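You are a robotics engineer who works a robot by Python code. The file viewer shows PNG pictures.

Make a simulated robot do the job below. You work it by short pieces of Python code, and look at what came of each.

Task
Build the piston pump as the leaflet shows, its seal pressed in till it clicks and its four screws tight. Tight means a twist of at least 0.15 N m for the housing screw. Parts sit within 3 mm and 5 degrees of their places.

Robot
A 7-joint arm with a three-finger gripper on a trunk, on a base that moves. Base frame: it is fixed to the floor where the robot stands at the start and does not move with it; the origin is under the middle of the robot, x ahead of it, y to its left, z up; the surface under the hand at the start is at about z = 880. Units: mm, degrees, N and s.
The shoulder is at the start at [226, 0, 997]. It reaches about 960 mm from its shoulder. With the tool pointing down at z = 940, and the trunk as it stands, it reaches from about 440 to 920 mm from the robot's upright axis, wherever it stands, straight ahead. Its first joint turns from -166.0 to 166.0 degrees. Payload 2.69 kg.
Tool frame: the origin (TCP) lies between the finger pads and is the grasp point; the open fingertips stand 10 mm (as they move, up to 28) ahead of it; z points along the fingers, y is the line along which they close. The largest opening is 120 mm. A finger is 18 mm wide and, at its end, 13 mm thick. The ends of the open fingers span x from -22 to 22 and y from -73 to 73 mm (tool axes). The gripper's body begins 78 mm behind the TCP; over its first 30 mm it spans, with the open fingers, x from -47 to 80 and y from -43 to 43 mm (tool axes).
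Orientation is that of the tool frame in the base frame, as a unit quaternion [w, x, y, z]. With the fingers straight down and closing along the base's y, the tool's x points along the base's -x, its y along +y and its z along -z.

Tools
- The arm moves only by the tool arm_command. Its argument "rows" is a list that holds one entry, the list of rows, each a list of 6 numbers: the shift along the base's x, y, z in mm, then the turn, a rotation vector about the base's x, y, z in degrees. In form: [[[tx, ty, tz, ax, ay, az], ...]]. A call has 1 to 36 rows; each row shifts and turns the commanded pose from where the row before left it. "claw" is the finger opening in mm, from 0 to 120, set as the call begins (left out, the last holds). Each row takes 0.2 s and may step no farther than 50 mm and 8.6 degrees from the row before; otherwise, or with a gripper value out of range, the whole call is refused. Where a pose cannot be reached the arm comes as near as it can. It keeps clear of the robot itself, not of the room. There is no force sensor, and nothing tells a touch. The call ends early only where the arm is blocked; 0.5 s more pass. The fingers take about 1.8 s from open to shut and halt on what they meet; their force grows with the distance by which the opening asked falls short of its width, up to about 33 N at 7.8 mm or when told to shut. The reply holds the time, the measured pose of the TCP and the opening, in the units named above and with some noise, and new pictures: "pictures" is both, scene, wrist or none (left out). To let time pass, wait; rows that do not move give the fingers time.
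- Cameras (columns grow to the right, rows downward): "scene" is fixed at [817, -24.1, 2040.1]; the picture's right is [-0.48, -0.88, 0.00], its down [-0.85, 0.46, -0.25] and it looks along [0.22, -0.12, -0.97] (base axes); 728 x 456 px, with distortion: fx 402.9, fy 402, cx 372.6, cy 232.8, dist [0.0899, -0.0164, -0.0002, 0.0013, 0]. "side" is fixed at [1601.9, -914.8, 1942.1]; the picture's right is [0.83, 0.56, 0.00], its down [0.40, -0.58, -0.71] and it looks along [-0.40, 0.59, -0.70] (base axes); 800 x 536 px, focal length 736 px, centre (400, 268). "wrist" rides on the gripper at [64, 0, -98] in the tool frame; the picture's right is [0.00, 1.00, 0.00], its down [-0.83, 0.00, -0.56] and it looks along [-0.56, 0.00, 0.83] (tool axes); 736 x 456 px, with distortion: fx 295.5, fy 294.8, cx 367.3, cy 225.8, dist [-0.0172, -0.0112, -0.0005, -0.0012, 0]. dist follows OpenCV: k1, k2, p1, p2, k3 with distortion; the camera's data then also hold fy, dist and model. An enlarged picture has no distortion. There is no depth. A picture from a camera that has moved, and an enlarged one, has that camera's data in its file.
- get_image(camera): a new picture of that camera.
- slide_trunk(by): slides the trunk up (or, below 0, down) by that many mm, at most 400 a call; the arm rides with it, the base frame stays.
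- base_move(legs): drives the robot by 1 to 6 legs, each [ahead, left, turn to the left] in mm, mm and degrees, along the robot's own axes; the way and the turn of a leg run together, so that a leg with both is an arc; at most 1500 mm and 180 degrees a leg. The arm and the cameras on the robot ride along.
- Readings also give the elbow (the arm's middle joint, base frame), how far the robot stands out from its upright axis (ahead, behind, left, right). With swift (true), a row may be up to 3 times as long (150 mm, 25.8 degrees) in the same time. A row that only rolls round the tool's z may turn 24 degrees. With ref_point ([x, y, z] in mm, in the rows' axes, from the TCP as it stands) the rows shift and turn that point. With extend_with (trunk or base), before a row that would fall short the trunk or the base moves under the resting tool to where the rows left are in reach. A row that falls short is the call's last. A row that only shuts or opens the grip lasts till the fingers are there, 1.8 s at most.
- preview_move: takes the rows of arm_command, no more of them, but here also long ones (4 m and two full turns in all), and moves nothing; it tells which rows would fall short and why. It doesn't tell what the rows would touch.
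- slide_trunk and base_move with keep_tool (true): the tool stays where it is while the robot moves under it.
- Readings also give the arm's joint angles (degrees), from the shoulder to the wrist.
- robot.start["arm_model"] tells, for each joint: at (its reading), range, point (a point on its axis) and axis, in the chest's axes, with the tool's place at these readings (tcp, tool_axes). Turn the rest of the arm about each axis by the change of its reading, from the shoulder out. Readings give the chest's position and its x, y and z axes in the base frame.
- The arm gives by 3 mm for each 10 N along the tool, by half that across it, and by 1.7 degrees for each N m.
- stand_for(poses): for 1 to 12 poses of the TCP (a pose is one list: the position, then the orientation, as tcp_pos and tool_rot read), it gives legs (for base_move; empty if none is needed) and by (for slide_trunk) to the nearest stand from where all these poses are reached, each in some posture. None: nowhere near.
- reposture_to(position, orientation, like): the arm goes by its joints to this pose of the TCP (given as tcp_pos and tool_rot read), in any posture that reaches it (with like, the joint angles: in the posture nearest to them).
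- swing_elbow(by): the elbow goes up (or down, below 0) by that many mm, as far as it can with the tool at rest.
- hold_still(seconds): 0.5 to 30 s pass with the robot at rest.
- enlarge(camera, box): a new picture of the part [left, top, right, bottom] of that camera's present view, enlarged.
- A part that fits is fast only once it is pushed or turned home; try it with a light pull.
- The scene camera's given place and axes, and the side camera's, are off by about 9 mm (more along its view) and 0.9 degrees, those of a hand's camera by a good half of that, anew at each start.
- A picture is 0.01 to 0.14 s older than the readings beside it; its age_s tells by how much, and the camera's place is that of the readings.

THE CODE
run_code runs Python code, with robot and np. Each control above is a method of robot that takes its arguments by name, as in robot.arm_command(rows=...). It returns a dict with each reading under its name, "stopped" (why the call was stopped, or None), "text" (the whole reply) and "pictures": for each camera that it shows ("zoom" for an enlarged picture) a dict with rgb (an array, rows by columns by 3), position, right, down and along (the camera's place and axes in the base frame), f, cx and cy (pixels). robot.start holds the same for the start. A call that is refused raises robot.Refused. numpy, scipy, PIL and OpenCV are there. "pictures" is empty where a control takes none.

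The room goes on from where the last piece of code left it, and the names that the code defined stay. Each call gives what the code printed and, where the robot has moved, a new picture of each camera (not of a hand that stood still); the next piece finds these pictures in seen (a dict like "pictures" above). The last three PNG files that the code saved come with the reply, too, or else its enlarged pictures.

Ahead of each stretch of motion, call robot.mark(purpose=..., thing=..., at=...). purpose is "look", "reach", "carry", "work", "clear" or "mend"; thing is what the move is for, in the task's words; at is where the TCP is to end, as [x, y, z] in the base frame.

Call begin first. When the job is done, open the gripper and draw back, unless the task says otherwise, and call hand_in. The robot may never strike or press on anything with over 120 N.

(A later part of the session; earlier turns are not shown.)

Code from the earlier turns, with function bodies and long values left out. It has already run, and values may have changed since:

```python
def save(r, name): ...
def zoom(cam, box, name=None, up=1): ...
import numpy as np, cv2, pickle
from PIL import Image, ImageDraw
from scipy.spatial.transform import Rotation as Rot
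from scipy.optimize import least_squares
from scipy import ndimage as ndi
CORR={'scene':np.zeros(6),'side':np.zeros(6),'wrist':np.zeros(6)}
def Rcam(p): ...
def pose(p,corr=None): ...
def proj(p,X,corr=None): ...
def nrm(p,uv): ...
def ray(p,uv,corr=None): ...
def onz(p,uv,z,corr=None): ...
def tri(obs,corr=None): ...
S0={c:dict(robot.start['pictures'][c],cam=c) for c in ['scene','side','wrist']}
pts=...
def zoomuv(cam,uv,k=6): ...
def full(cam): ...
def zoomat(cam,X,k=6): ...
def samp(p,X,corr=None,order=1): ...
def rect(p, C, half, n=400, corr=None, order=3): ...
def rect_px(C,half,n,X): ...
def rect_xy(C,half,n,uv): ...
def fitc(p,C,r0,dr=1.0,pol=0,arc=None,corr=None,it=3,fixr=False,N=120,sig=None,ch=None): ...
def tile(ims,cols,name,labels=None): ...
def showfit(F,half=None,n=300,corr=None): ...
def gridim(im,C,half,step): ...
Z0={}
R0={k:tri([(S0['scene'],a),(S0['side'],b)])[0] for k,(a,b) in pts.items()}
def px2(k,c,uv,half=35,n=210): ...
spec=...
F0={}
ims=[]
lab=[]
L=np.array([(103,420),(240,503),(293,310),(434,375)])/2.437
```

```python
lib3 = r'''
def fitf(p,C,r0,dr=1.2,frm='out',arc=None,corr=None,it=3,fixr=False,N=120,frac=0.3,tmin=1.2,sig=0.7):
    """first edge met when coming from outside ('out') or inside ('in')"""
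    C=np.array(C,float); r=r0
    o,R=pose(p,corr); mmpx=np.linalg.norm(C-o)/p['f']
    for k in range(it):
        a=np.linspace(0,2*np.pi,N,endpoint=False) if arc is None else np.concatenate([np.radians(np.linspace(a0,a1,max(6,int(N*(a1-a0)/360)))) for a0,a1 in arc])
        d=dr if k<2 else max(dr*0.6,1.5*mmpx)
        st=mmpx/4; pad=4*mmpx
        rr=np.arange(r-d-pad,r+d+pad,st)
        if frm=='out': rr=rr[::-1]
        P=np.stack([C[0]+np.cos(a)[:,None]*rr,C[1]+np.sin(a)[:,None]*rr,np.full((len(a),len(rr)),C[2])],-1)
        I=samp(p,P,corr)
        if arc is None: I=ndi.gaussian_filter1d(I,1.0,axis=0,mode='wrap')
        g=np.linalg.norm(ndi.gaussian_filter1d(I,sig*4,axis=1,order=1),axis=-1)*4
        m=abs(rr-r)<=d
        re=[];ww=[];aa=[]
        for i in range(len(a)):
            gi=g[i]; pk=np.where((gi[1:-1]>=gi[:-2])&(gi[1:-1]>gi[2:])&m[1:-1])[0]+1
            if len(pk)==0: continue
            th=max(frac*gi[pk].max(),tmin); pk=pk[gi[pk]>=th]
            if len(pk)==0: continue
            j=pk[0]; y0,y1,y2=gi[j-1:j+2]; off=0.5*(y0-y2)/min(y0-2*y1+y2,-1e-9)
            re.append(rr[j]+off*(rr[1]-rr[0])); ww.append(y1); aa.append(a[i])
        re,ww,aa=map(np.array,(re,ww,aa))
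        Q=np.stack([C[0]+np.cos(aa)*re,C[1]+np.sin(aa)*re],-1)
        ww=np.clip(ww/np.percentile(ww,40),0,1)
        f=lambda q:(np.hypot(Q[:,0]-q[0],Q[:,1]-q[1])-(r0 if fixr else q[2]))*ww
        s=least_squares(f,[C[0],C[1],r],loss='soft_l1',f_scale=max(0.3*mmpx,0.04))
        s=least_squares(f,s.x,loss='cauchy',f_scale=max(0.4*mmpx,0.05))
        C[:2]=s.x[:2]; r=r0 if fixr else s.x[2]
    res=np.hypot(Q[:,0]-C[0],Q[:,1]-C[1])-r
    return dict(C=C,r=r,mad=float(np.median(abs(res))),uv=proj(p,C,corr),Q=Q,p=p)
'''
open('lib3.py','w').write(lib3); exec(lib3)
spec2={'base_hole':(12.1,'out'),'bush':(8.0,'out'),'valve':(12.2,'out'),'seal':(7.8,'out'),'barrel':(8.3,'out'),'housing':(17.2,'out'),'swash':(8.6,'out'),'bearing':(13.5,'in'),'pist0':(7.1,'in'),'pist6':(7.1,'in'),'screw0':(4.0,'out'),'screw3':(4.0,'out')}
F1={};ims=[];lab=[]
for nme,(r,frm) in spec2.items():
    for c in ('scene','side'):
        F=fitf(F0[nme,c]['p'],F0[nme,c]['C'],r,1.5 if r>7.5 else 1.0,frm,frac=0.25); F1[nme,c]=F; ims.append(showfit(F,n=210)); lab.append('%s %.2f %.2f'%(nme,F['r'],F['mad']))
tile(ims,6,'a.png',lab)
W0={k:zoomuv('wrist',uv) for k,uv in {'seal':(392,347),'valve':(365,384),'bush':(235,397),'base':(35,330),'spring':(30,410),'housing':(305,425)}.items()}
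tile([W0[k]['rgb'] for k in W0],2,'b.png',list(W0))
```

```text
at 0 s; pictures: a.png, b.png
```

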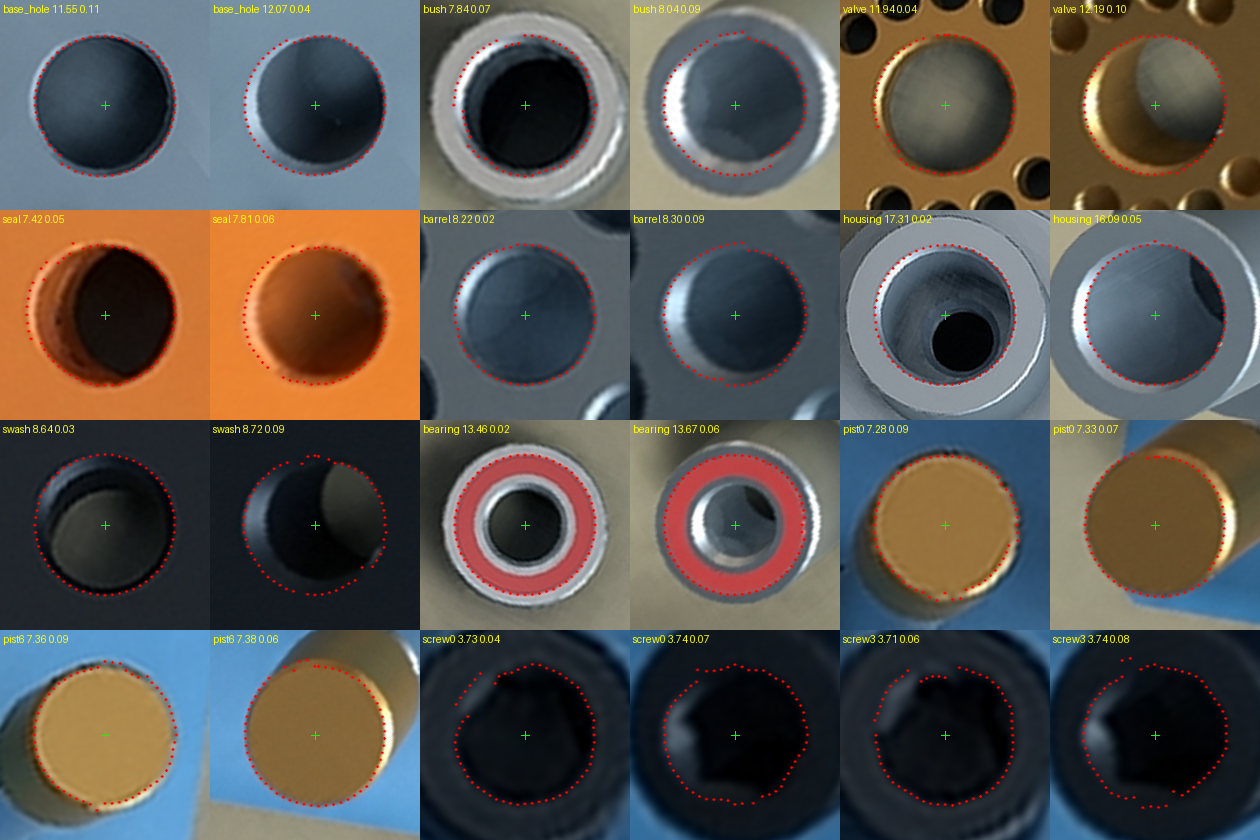

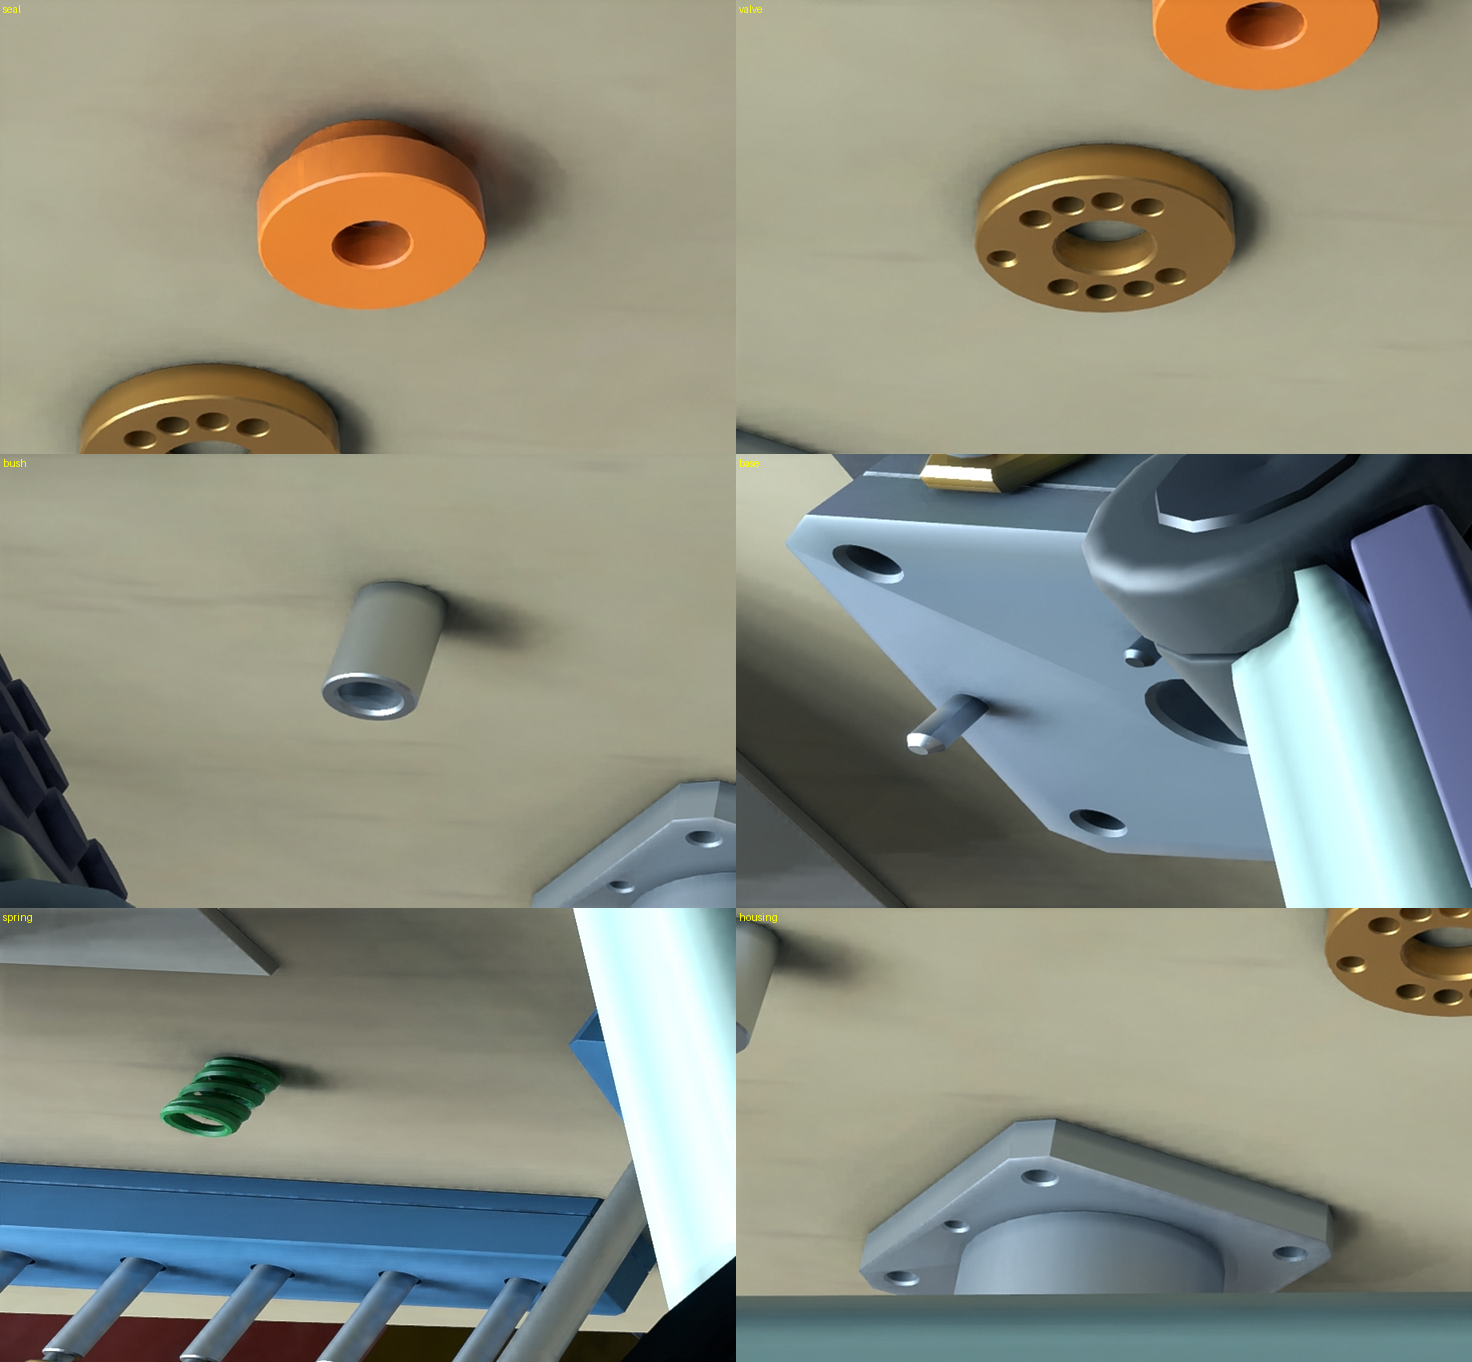

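```python
lib4 = r'''
OBS=[]   # dict(name,p,uv,sig)
LM={}; VC={}
SAMEZ=[]
def vid(p): return (tuple(np.round(p['position'],2)),tuple(np.round(p['right'],4)))
def addobs(name,p,uv,sig=0.7):
    q={k:v for k,v in p.items() if k!='rgb'}
    OBS.append(dict(name=name,p=q,uv=np.array(uv,float),sig=sig))
def ba(verbose=True,sp=0.35,sr=0.06,extra=None):
    from scipy.sparse import lil_matrix
    names=[n for n in dict.fromkeys(o['name'] for o in OBS) if len({(o['p']['cam'],vid(o['p'])) for o in OBS if o['name']==n})>1]
    obs=[o for o in OBS if o['name'] in names]
    views=list(dict.fromkeys(vid(o['p']) for o in obs if o['p']['cam']=='wrist'))
    for n in names:
        if n not in LM: LM[n]=tri([(o['p'],o['uv']) for o in obs if o['name']==n])[0]
    ni={n:i for i,n in enumerate(names)}; vi={v:i for i,v in enumerate(views)}
    cams=['scene','side','wrist']; nv=len(views)
    x0=np.concatenate([CORR[c] for c in cams]+[VC.get(v,np.zeros(6)) for v in views]+[LM[n] for n in names])
    Rg=np.array([Rcam(o['p']) for o in obs]); Pg=np.array([o['p']['position'] for o in obs],float)
    ci=np.array([cams.index(o['p']['cam']) for o in obs]); li=np.array([ni[o['name']] for o in obs])
    wi=np.array([vi[vid(o['p'])] if o['p']['cam']=='wrist' else nv for o in obs])
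    N=np.array([nrm(o['p'],o['uv'])[:2] for o in obs]); w=np.array([o['p']['f']/o['sig'] for o in obs])
    pri=np.array([[5,5,9]+[np.radians(.6)]*3]*2+[[3,3,4]+[np.radians(.35)]*3]).ravel()
    vp=np.tile([sp]*3+[np.radians(sr)]*3,nv)
    def un(x): return x[:18].reshape(3,6),np.vstack([x[18:18+6*nv].reshape(nv,6),np.zeros(6)]),x[18+6*nv:].reshape(-1,3)
    def rp(x):
        C,V,L=un(x); c=C[ci]+V[wi]
        o=Pg+np.einsum('nij,nj->ni',Rg,c[:,:3]); R=Rg@Rot.from_rotvec(c[:,3:]).as_matrix()
        q=np.einsum('ni,nij->nj',L[li]-o,R)
        return (q[:,:2]/q[:,2:]-N)*w[:,None]
    def f(x):
        C,V,L=un(x); e=rp(x); m=np.linalg.norm(e,axis=1,keepdims=True)
        e=e*np.sqrt(2*(np.sqrt(1+(m/1.5)**2)-1))*1.5/np.maximum(m,1e-9)
        r=[e.ravel(),x[:18]/pri,x[18:18+6*nv]/vp]
        for g,s in SAMEZ:
            z=np.array([L[ni[n],2] for n in g if n in ni])
            if len(z)>1: r.append((z-z.mean())/s)
        if extra: r.append(extra({n:L[i] for n,i in ni.items()},dict(zip(cams,C))))
        return np.concatenate(r)
    s=least_squares(f,x0,x_scale='jac',max_nfev=60)
    C,V,L=un(s.x)
    for c,v in zip(cams,C): CORR[c]=v.copy()
    for v,i in vi.items(): VC[v]=V[i].copy()
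    for n,i in ni.items(): LM[n]=L[i].copy()
    cov=np.linalg.pinv(s.jac.T@s.jac); sd=np.sqrt(np.diag(cov))
    e=np.linalg.norm(rp(s.x),axis=1)
    if verbose:
        for k,c in enumerate(cams): print(c,CORR[c][:3],np.degrees(CORR[c][3:]),'sd',sd[6*k:6*k+3],np.degrees(sd[6*k+3:6*k+6]))
        print('rms',np.sqrt((e**2).mean()),'n',len(obs),'views',nv)
        print('big',[(o['name'],o['p']['cam'],round(float(x),1)) for o,x in zip(obs,e) if x>2.5])
    global LMSD; LMSD={n:sd[18+6*nv+3*i:18+6*nv+3*i+3] for n,i in ni.items()}
'''
open('lib4.py','w').write(lib4); exec(lib4)
for (n,c),F in F1.items():
    s=2.0 if (n,c) in [('base_hole','scene'),('seal','scene'),('housing','side')] else 0.7
    addobs(n,F['p'],F['uv'],s)
addobs('seal',W0['seal'],(372,244),1.0)
addobs('valve',W0['valve'],(1105-736,245),1.2)
addobs('bush',W0['bush'],(370,696-454),1.2)
SAMEZ+= [(['pist%d'%i for i in range(7)],0.1),(['screw%d'%i for i in range(4)],0.1),(['base_hole','bh0','bh1','bh2','bh3'],0.05),(['hh0','hh1','hh2','hh3','hp0','hp1'],0.05)]
ba()
for n in LM: print(n,LM[n],LMSD[n])
ims=[]
for c in ['scene','side']:
    ims.append(gridim(rect(Z0['base_hole'][c],LM['base_hole'],70,600),LM['base_hole'],70,2))
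C=np.array([*LM['housing'][:2],LM['valve'][2]])
for c in ['scene','side']:
    ims.append(gridim(rect(Z0['housingb'][c],C,70,600),C,70,2))
tile(ims,2,'a.png')
```

```text
scene [-2.66 -2.03  4.26] [ 0.3  -0.24  0.47] sd [3.33 3.96 4.69] [0.19 0.15 0.21]
side [ 0.41 -1.38 -1.22] [-0.32 -0.23 -0.06] sd [4.34 3.99 7.35] [0.14 0.17 0.21]
wrist [-0.73 -1.06 -0.9 ] [-0.    0.11  0.21] sd [2.72 2.85 3.4 ] [0.3  0.27 0.22]
rms 0.2456140027064866 n 27 views 1
big []
base_hole [761.64 -35.28 925.02] [3.22 3.   4.15]
bush [918.33  75.81 905.05] [3.46 2.9  4.07]
valve [910.49 249.12 890.77] [3.69 3.12 4.27]
seal [811.33 280.18 900.05] [3.59 3.1  4.2 ]
barrel [1128.47  368.71  924.88] [4.36 3.39 4.19]
housing [1079.57  145.3   993.55] [3.76 2.94 3.92]
swash [1234.97   91.97  892.86] [4.28 3.12 4.04]
bearing [867.34 -55.77 894.8 ] [3.29 2.9  4.09]
pist0 [1130.79 -258.62  942.63] [3.68 3.28 3.82]
pist6 [1085.8  -530.46  942.62] [3.77 3.93 3.82]
screw0 [1028.15 -124.14  912.77] [3.53 2.97 3.9 ]
screw3 [1192.99 -155.32  912.76] [3.9  3.18 3.9 ]
at 0 s; pictures: a.png
```

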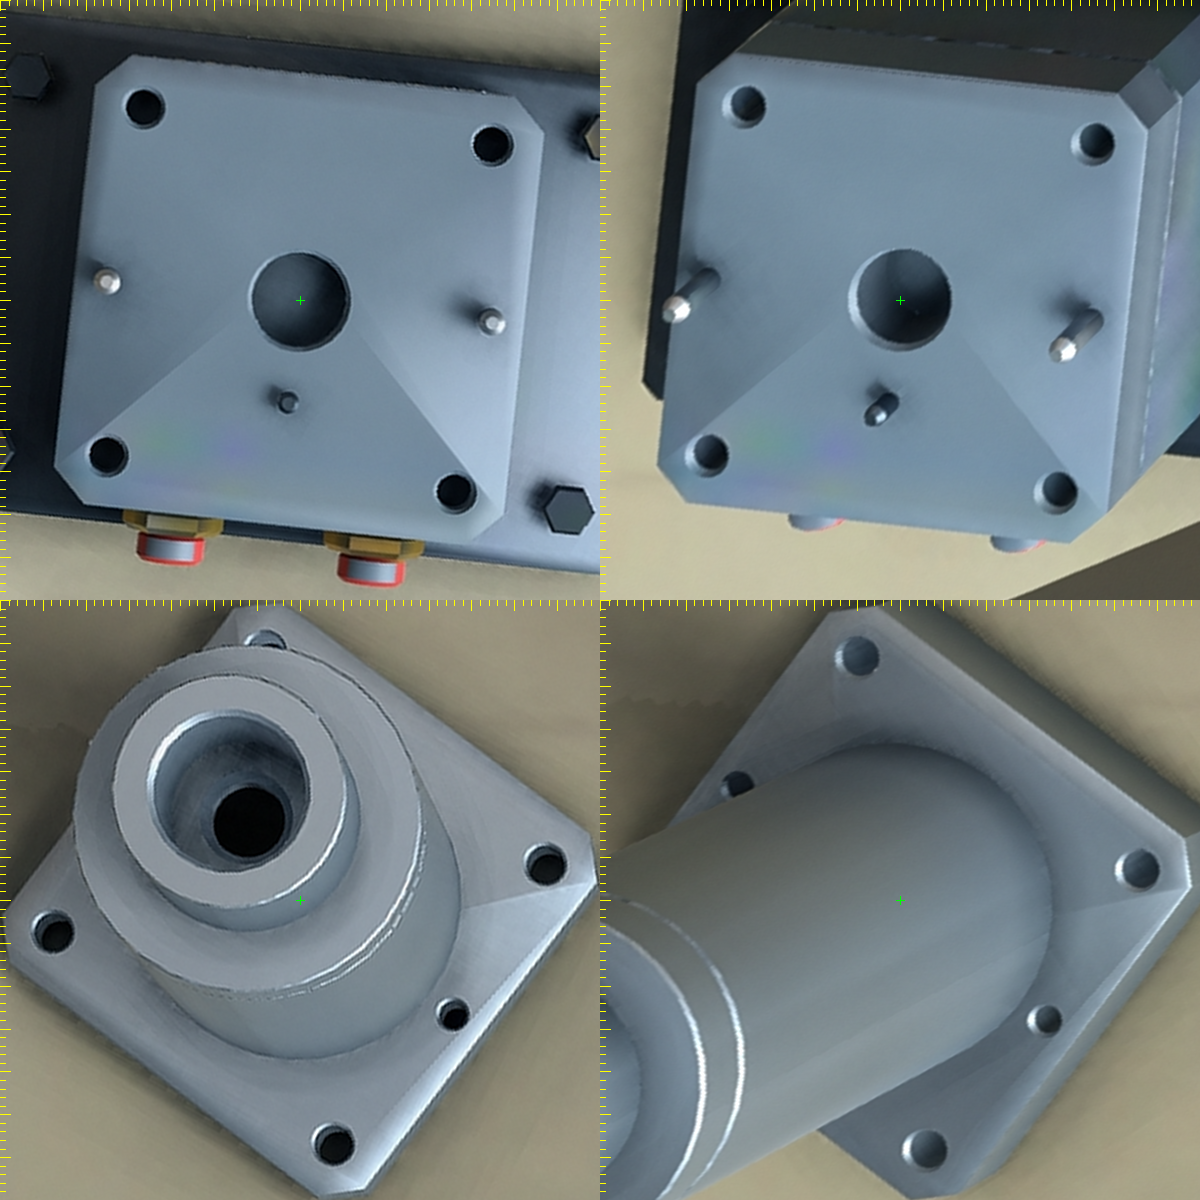

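```python
Cb=LM['base_hole'].copy(); Ch=C.copy()
ims=[];lab=[]
def addfit(name,p,C,r,dr=1.0,frm='out',sig=0.7,add=True,**kw):
    F=fitf(p,C,r,dr,frm,**kw); 
    if add: addobs(name,p,F['uv'],sig)
    ims.append(showfit(F,n=156)); lab.append('%s %s %.2f'%(name,p['cam'][:2],F['r'])); return F
for n,uv in {'bh0':(144,107),'bh1':(492,145),'bh2':(455,492),'bh3':(107,455)}.items():
    for c in ['scene','side']: addfit(n,Z0['base_hole'][c],rect_xy(Cb,70,600,uv),5.0,frac=0.2)
for n,a,b in [('hh1',(545,264),(537,268)),('hh2',(334,544),(325,550)),('hp0',(453,414),(445,420)),('hh0',None,(257,56)),('hh3',(53,333),None)]:
    for c,uv in (('scene',a),('side',b)):
        if uv: addfit(n,Z0['housingb'][c],rect_xy(Ch,70,600,uv),5.2 if n[1]=='h' else 4.1,frac=0.2)
for i in range(1,6):
    X=LM['pist0']+(LM['pist6']-LM['pist0'])*i/6
    for c in ['scene','side']: addfit('pist%d'%i,Z0['pist3' if 1<i<5 else ('pist0' if i==1 else 'pist6')][c],X,7.3,1.0,'in',frac=0.25)
for i in range(1,3):
    X=LM['screw0']+(LM['screw3']-LM['screw0'])*i/3
    for c in ['scene','side']: addfit('screw%d'%i,Z0['screw1'][c],X,3.8,0.9,'out',frac=0.25)
tile(ims,8,'a.png',lab)
addobs('bh2',W0['base'],(868-736,563-454),1.5); addobs('bh1',W0['base'],(1098-736,823-454),1.5)
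addobs('hh3',W0['housing'],(1039-736,1178-908),1.0); addobs('hh2',W0['housing'],(902-736,1278-908),1.0); addobs('hh0',W0['housing'],(1290-736,1254-908),1.0)
ba()
for n in LM: print(n,LM[n])
```

```text
scene [-5.17 -2.39  3.49] [ 0.36 -0.19  0.57] sd [3.15 3.63 4.58] [0.18 0.13 0.19]
side [-0.73 -2.59 -2.49] [-0.33 -0.11 -0.07] sd [4.24 3.74 7.15] [0.11 0.15 0.17]
wrist [-1.41 -1.41 -0.2 ] [-0.51  0.36  0.23] sd [2.69 2.82 3.3 ] [0.16 0.24 0.17]
rms 39.79145220843365 n 62 views 1
big [('hh0', 'side', 38.2), ('hh3', 'scene', 222.2), ('hh3', 'wrist', 16.5), ('hh2', 'wrist', 174.7), ('hh0', 'wrist', 128.7)]
base_hole [763.58 -34.28 926.57]
bush [920.55  76.54 907.16]
valve [913.03 249.75 893.15]
seal [813.68 280.97 901.83]
barrel [1130.9   368.65  927.52]
housing [1081.61  145.77  995.7 ]
swash [1236.95   92.22  895.2 ]
bearing [869.28 -54.83 896.47]
pist0 [1132.22 -257.95  944.28]
pist6 [1086.94 -529.79  944.26]
screw0 [1029.91 -123.44  914.65]
screw3 [1194.6  -154.78  914.66]
bh0 [808.46   2.01 926.57]
bh1 [799.73 -79.37 926.58]
bh2 [718.43 -70.52 926.56]
bh3 [727.32  10.66 926.57]
hh1 [1089.45   88.41  894.85]
hh2 [1024.5   137.65  894.86]
hp0 [1054.53  110.01  894.85]
hh0 [1134.73  167.2   894.82]
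hh3 [1037.05  139.5   894.84]
pist1 [1124.68 -303.25  944.27]
pist2 [1117.08 -348.57  944.27]
pist3 [1109.51 -393.87  944.27]
pist4 [1101.97 -439.16  944.26]
pist5 [1094.44 -484.5   944.26]
screw1 [1084.85 -133.88  914.65]
screw2 [1139.62 -144.35  914.65]
at 0 s; pictures: a.png
```

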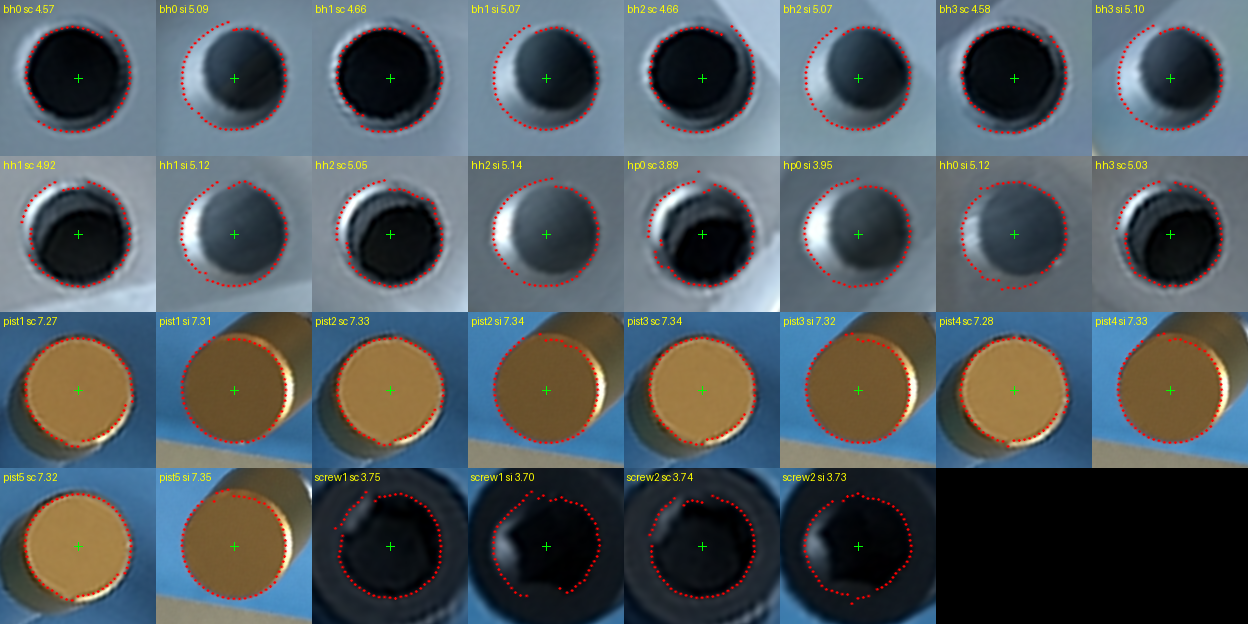

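```python
for o in OBS:
    if o['p']['cam']=='wrist' and o['name'].startswith('hh'): o['name']={'hh3':'hh2','hh2':'hh1','hh0':'hh3'}[o['name']]
for n in ['hh0','hh3']: LM.pop(n)
SAMEZ[3]=(['hh1','hh2','hh3','hp0'],0.05)
ba()
for n in LM: print(n,LM[n])
# vertical-plane views: side camera, plane through the axis and facing the camera
def vrect(p,C,hw,z0,z1,s=6,corr=None):
    o,R=pose(p,corr); d=np.array(C[:2])-o[:2]; d/=np.linalg.norm(d); u=np.array([d[1],-d[0]])
    a=np.arange(-hw,hw,1/s)+0.5/s; z=np.arange(z1,z0,-1/s)-0.5/s
    A,Zz=np.meshgrid(a,z); P=np.stack([C[0]+A*u[0],C[1]+A*u[1],Zz],-1)
    return np.clip(samp(p,P,corr,3),0,255).astype(np.uint8)
def wire(p,circs,crop=None,k=2,corr=None,col=(255,0,0)):
    im=cv2.resize(p['rgb'],None,fx=k,fy=k,interpolation=cv2.INTER_CUBIC); al=[]
    for C,r in circs:
        a=np.linspace(0,2*np.pi,49)[:-1]; P=np.stack([C[0]+r*np.cos(a),C[1]+r*np.sin(a),np.full(48,C[2])],-1)
        uv=proj(p,P,corr)*k-0.5; al.append(uv)
        for q in uv: cv2.circle(im,(int(q[0]*16),int(q[1]*16)),12,col,-1,cv2.LINE_AA,4)
    if crop is not None:
        al=np.vstack(al); l,t=np.maximum(al.min(0)-crop,0).astype(int); r_,b=(al.max(0)+crop).astype(int); im=im[t:b,l:r_]
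    return im
def fitz(p,C,r,z0,z1,side='near',span=50,step=0.1,corr=None):
    # height of a circle of known centre and radius: edge strength along z on the near arc
    o,R=pose(p,corr); a0=np.arctan2(o[1]-C[1],o[0]-C[0])+(0 if side=='near' else np.pi)
    a=a0+np.radians(np.linspace(-span,span,41)); z=np.arange(z0,z1,step)
    P=np.stack([np.broadcast_to(C[0]+r*np.cos(a)[:,None],(41,len(z))),np.broadcast_to(C[1]+r*np.sin(a)[:,None],(41,len(z))),np.broadcast_to(z,(41,len(z)))],-1)
    I=samp(p,P,corr); g=np.linalg.norm(ndi.gaussian_filter1d(I,3,axis=1,order=1),axis=-1).mean(0)
    pk=np.where((g[1:-1]>g[:-2])&(g[1:-1]>g[2:])&(g[1:-1]>0.2*g.max()))[0]+1
    return [(round(float(z[j]),1),round(float(g[j]),2)) for j in pk]
def fitw(p,C,z,r0,r1,corr=None):
    # silhouette half-widths left and right at height z
    o,R=pose(p,corr); d=np.array(C[:2])-o[:2]; d/=np.linalg.norm(d); u=np.array([d[1],-d[0]]); out=[]
    for sg in(-1,1):
        rr=np.arange(r0,r1,0.05); zz=z+np.linspace(-1,1,9)
        P=np.stack([np.broadcast_to(C[0]+sg*rr*u[0],(9,len(rr))),np.broadcast_to(C[1]+sg*rr*u[1],(9,len(rr))),np.broadcast_to(zz[:,None],(9,len(rr)))],-1)
        g=np.linalg.norm(ndi.gaussian_filter1d(samp(p,P,corr).mean(0),4,axis=0,order=1),axis=-1)
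        out.append(round(float(rr[g.argmax()]),2))
    return out
for k,zs,r0,r1 in [('bush',[890,897],9,13),('valve',[886],27,32),('seal',[896],20,25),('barrel',[905],27,33),('swash',[888],26,31),('bearing',[888],13,18),('pist0',[940],6,10),('pist0',[920],4,7.5),('screw0',[910],5,8),('housing',[985],22,28),('housing',[920],35,41)]:
    for z in zs:
        w=fitw(Z0[k]['side'] if z!=920 or k!='housing' else Z0['housingb']['side'],LM[k],z,r0,r1); print(k,z,w,fitz(Z0[k]['side'] if z!=920 or k!='housing' else Z0['housingb']['side'],LM[k],np.mean(w),872,LM[k][2]+2))
```

```text
scene [-3.49 -1.52  4.17] [ 0.35 -0.18  0.49] sd [3.   3.6  4.57] [0.17 0.13 0.18]
side [ 0.54 -2.28 -2.71] [-0.37 -0.24 -0.05] sd [4.19 3.66 7.12] [0.1  0.14 0.16]
wrist [-1.2  -1.21 -0.41] [-0.01  0.18  0.3 ] sd [2.69 2.82 3.26] [0.12 0.17 0.16]
rms 0.32289026649049307 n 61 views 1
big []
base_hole [761.73 -35.83 924.9 ]
bush [918.41  75.52 904.43]
valve [910.74 248.75 890.34]
seal [811.5  279.85 899.67]
barrel [1128.88  368.2   924.66]
housing [1079.86  144.94  993.41]
swash [1235.37   91.47  892.7 ]
bearing [867.47 -56.24 894.59]
pist0 [1131.01 -259.15  942.57]
pist6 [1085.87 -531.19  942.57]
screw0 [1028.35 -124.64  912.64]
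screw3 [1193.29 -155.83  912.64]
bh0 [806.61   0.54 924.9 ]
bh1 [797.91 -80.81 924.9 ]
bh2 [716.58 -72.18 924.9 ]
bh3 [725.36   9.12 924.9 ]
hh1 [1087.75   87.37  892.83]
hh2 [1022.59  136.71  892.84]
hp0 [1052.77  108.88  892.84]
pist1 [1123.49 -304.47  942.57]
pist2 [1115.92 -349.82  942.57]
pist3 [1108.38 -395.15  942.57]
pist4 [1100.86 -440.48  942.57]
pist5 [1093.35 -485.86  942.57]
screw1 [1083.37 -135.03  912.64]
screw2 [1138.23 -145.45  912.64]
hh3 [1072.14  202.07  892.84]
bush 890 [11.15, 10.75] [(882.8, 3.81), (903.8, 11.85), (905.2, 16.11)]
bush 897 [9.25, 10.9] [(881.9, 4.02), (903.0, 11.15), (904.3, 16.9)]
valve 886 [29.0, 29.55] [(882.4, 6.79), (889.2, 13.85), (890.5, 16.28)]
seal 896 [22.15, 20.85] [(883.3, 2.02), (884.0, 2.04), (887.6, 2.66), (890.6, 7.4), (898.6, 8.81), (899.7, 6.13)]
barrel 905 [29.65, 30.05] [(883.0, 5.81), (888.0, 11.89), (889.2, 10.75), (924.0, 12.49), (925.2, 13.66)]
swash 888 [28.75, 28.8] [(883.2, 12.17), (891.9, 6.26), (893.3, 6.35)]
bearing 888 [13.55, 14.75] [(881.1, 3.47), (892.0, 10.08), (893.3, 15.05), (895.0, 7.08)]
pist0 940 [7.95, 7.5] [(903.1, 6.65), (932.3, 8.95), (933.9, 11.98), (941.7, 14.19), (943.3, 13.56)]
pist0 920 [6.15, 5.75] [(900.7, 5.63), (929.7, 11.04), (931.3, 14.39), (939.3, 11.59), (940.7, 12.76)]
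screw0 910 [6.5, 6.3] [(898.2, 1.0), (900.0, 1.48), (902.7, 4.55), (904.4, 3.6), (911.9, 4.97), (913.0, 4.65)]
housing 985 [25.1, 22.55] [(949.5, 6.93), (950.7, 4.67), (956.3, 4.52), (957.7, 8.12), (958.8, 5.07), (969.9, 3.01), (992.9, 13.68), (994.0, 14.84)]
housing 920 [38.15, 37.65] [(875.7, 4.54), (961.9, 10.26), (963.1, 10.02), (969.9, 13.3), (971.1, 11.95)]
at 0 s; pictures: none, as the robot has not moved
```

```python
ims=[]
for k in ['leafTL','leafTR','key','keystand']:
    for c in ['scene','side']: ims.append(Z0[k][c]['rgb'][:453,:728])
tile(ims[:4],2,'a.png'); tile(ims[4:],2,'b.png')
ims=[]
for k in ['shaft','spring']:
    for c in ['scene','side']: ims.append(Z0[k][c]['rgb'][:453,:728])
tile(ims,2,'c.png')
```

```text
at 0 s; pictures: a.png, b.png, c.png
```

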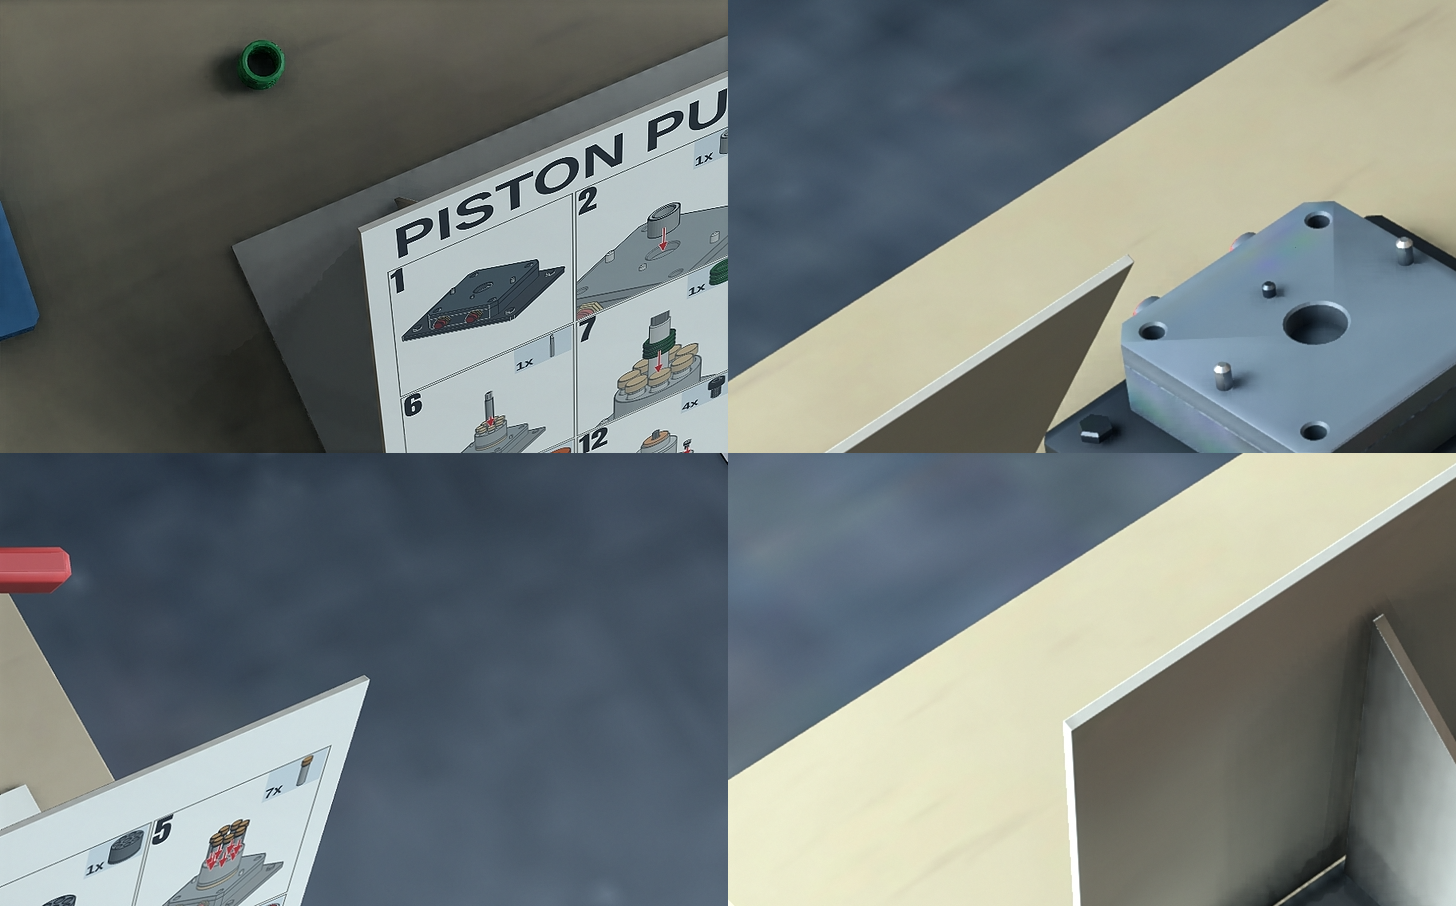

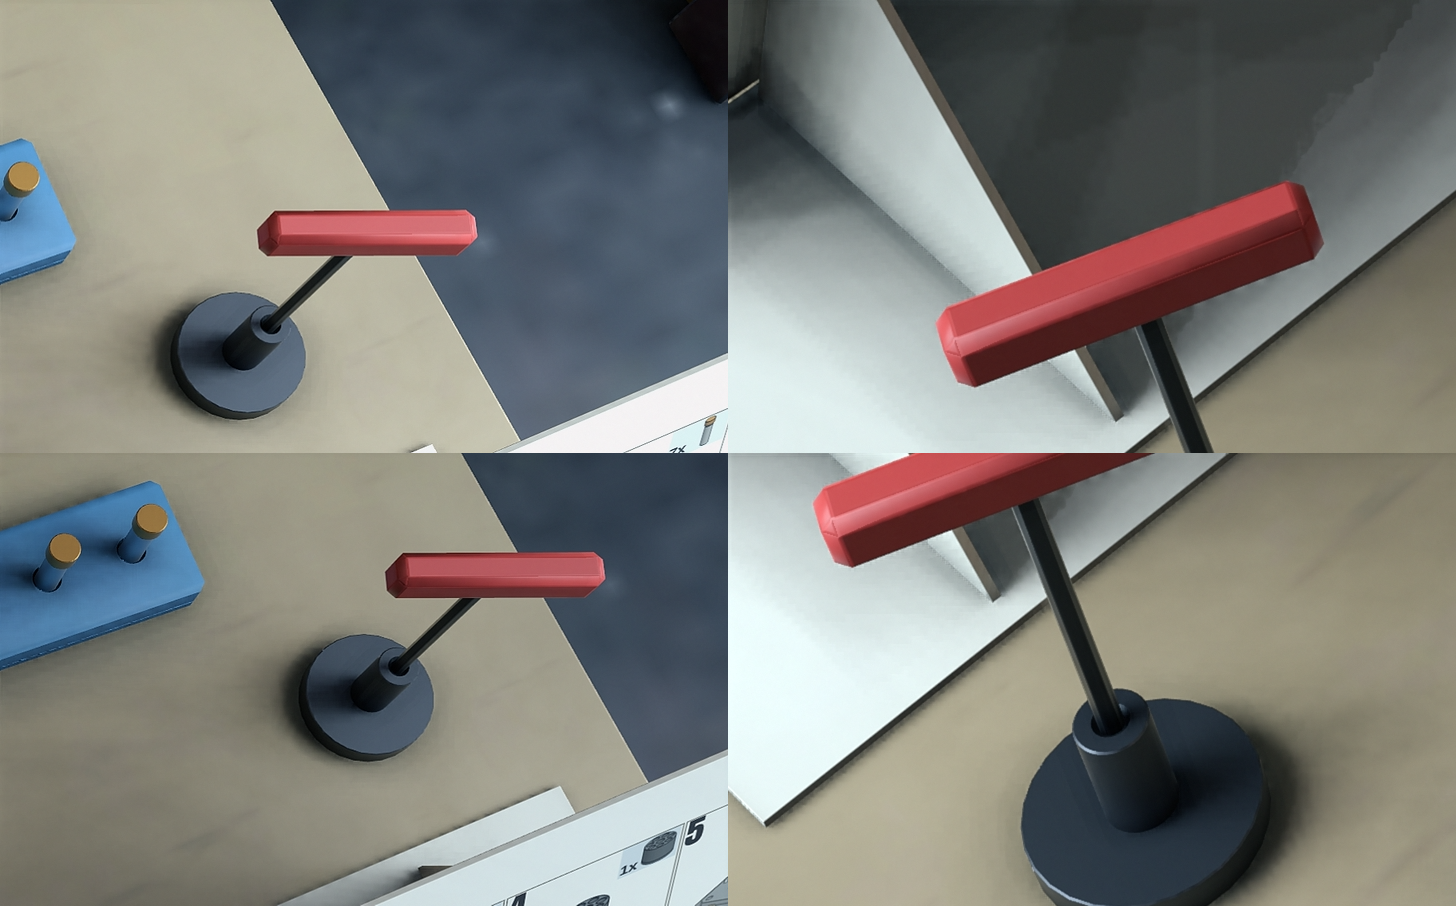

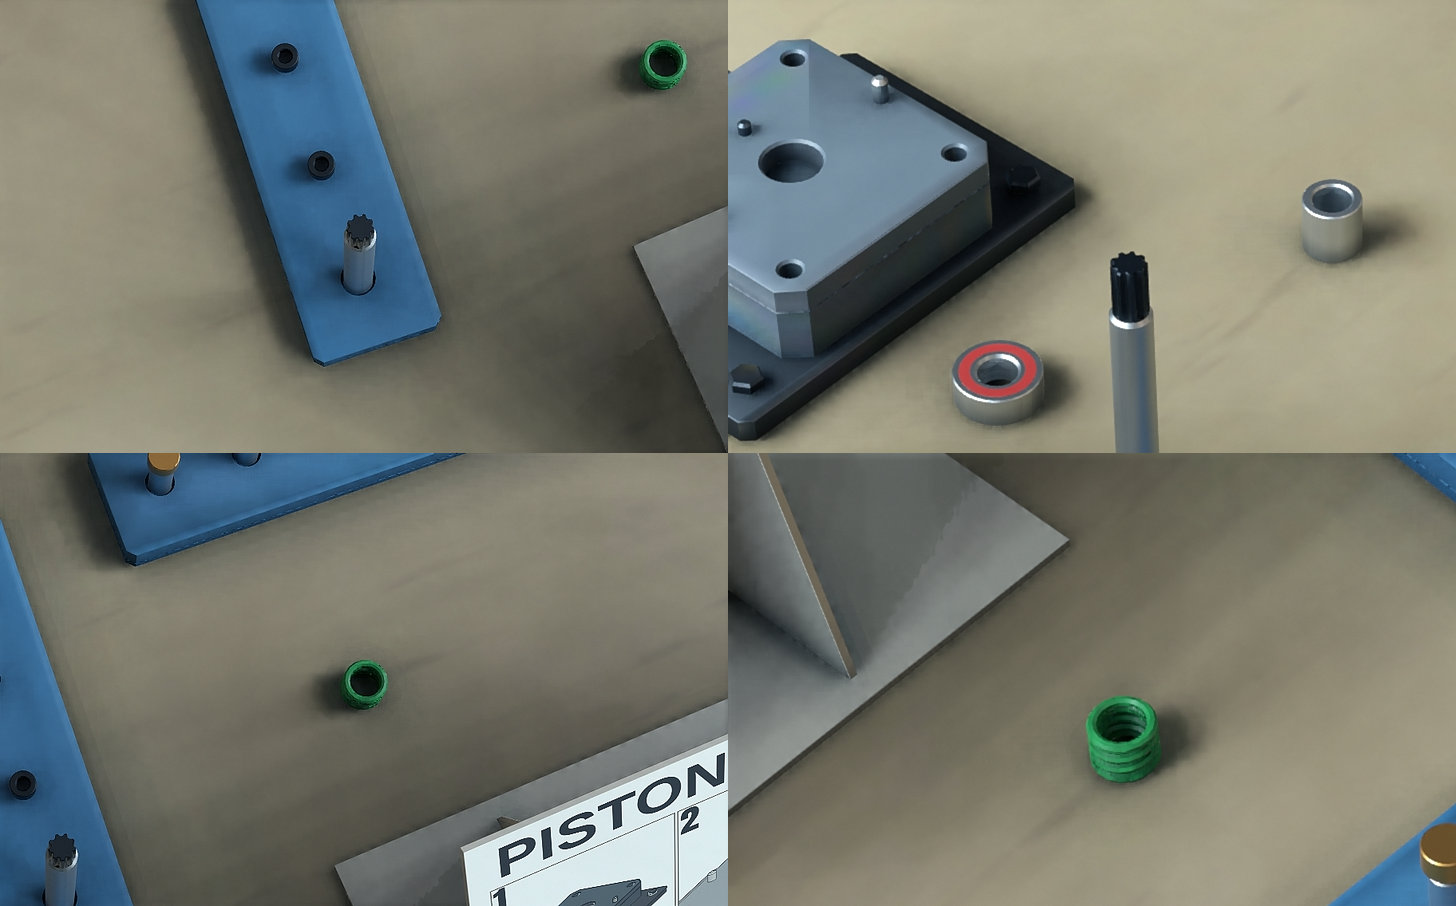

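```python
for n,k,a,b in [('leafTL','leafTL',(362,232),(1130-728,256)),('leafTR','leafTR',(369,680-453),(1063-728,722-453)),('shaft','shaft',(360.5,227),(1129-728,263)),('spring','spring',(365.5,681-453),(1122.5-728,721.5-453))]:
    addobs(n,Z0[k]['scene'],a,1.0); addobs(n,Z0[k]['side'],b,1.0)
addobs('spring',W0['spring'],(198,1119-908),1.5)
addobs('keystand',Z0['keystand']['scene'],(399,666-453),1.5); addobs('keystand',Z0['keystand']['side'],(1110-728,722-453),1.5)
addobs('leafB',Z0['leafTL']['scene'],(233,245),1.0); addobs('leafB',Z0['spring']['side'],(1069-728,539-453),1.0)
SAMEZ.append((['leafTL','leafTR'],0.3))
ba()
for n in ['leafTL','leafTR','shaft','spring','keystand','leafB','base_hole','bush']: print(n,LM[n])
print(tri([(Z0['key']['scene'],(280,221)),(Z0['key']['side'],(1295-728,187))]),tri([(Z0['key']['scene'],(470,221)),(Z0['key']['side'],(950-728,315))]))
lib5=r'''
AM=robot.start['arm_model']
AT=np.array(AM['at']); PT=np.array(AM['point']); AX=np.array(AM['axis']); AX=AX/np.linalg.norm(AX,axis=1,keepdims=True); RG=np.array(AM['range'])
TCP0=np.array(AM['tcp']); RT0=np.array(AM['tool_axes']).T
def fk(q,chest=np.zeros(3),hd=0):
    R=Rot.from_euler('z',hd,degrees=True).as_matrix(); t=np.array(chest,float); P=[];A=[]
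    for i in range(7):
        P.append(R@PT[i]+t); A.append(R@AX[i])
        Ri=Rot.from_rotvec(AX[i]*np.radians(q[i]-AT[i])).as_matrix()
        t=t+R@(PT[i]-Ri@PT[i]); R=R@Ri
    return R@TCP0+t,R@RT0,np.array(P),np.array(A)
def Ryaw(y): return Rot.from_euler('z',y,degrees=True).as_matrix()@np.diag([-1.,1,-1])
def ik(X,Rt,q0,chest,hd=0,ez=None):
    def f(q):
        p,R,P,A=fk(q,chest,hd)
        r=[p-X,Rot.from_matrix(R@Rt.T).as_rotvec()*300,(q-q0)*1e-3]
        if ez is not None: r.append([(P[3,2]-ez)*0.02])
        return np.concatenate(r)
    s=least_squares(f,np.clip(q0,RG[:,0]+.01,RG[:,1]-.01),bounds=(RG[:,0],RG[:,1]),max_nfev=100)
    return s.x,float(np.linalg.norm(s.fun[:6]))
'''
open('lib5.py','w').write(lib5); exec(lib5)
print(np.linalg.norm(PT[3]-PT[1]),np.linalg.norm(PT[5]-PT[3]))
print(fk(robot.start['joint angles'],robot.start['chest position'])[0])
```

```text
scene [-5.42 -2.    3.51] [ 0.32 -0.09  0.46] sd [2.65 3.32 4.54] [0.15 0.1  0.17]
side [-0.24 -1.75 -2.01] [-0.33 -0.21 -0.09] sd [4.15 3.56 6.99] [0.08 0.13 0.15]
wrist [-1.51 -1.39 -0.79] [-0.05  0.22  0.29] sd [2.67 2.79 3.22] [0.12 0.14 0.16]
rms 0.4076621702272923 n 74 views 1
big []
leafTL [ 882.21 -234.84 1147.21]
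leafTR [ 837.12 -652.02 1147.13]
shaft [ 972.98 -114.12 1040.66]
spring [ 993.77 -296.59  899.79]
keystand [ 964.97 -597.18  934.7 ]
leafB [ 924.52 -239.94  886.68]
base_hole [761.42 -35.69 925.19]
bush [918.05  75.65 904.91]
(array([ 985.46, -559.56, 1063.91]), [0.1674442658696996, 0.16744426586961234]) (array([ 945.28, -632.03, 1063.3 ]), [0.6090819500338351, 0.6090819500333925])
361.7469972231974 361.66802457502376
[575.14 252.28 999.33]
at 0 s; pictures: none, as the robot has not moved
```

```python
TL,TR=LM['leafTL'],LM['leafTR']
pb=zoomuv('scene',(470,300)); pc=zoomuv('scene',(560,240)); pd=zoomuv('scene',(510,260))
BL=onz(S0['scene'],(453.3,330.3),883); print(BL)
ex=(TR-TL); Wd=np.linalg.norm(ex); ex/=Wd; ey=BL-TL; ey-=ex*(ey@ex); Hd=np.linalg.norm(ey); ey/=Hd; print(Wd,Hd,ey)
def leaf(p,u0,v0,w,h,s=7):
    U,V=np.meshgrid(u0+(np.arange(int(w*s))+.5)/s,v0+(np.arange(int(h*s))+.5)/s)
    return np.clip(samp(p,TL+U[...,None]*ex+V[...,None]*ey,None,3),0,255).astype(np.uint8)
Image.fromarray(leaf(pc,245,40,170,95,8)).save('a.png')
Image.fromarray(leaf(pd,85,120,170,95,8)).save('b.png')
Image.fromarray(leaf(pd,85,40,170,95,8)).save('c.png')
```

```text
[ 733.9 -221.6  883. ]
419.6015469833978 303.26683025185275 [-0.49  0.05 -0.87]
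at 0 s; pictures: a.png, b.png, c.png
```

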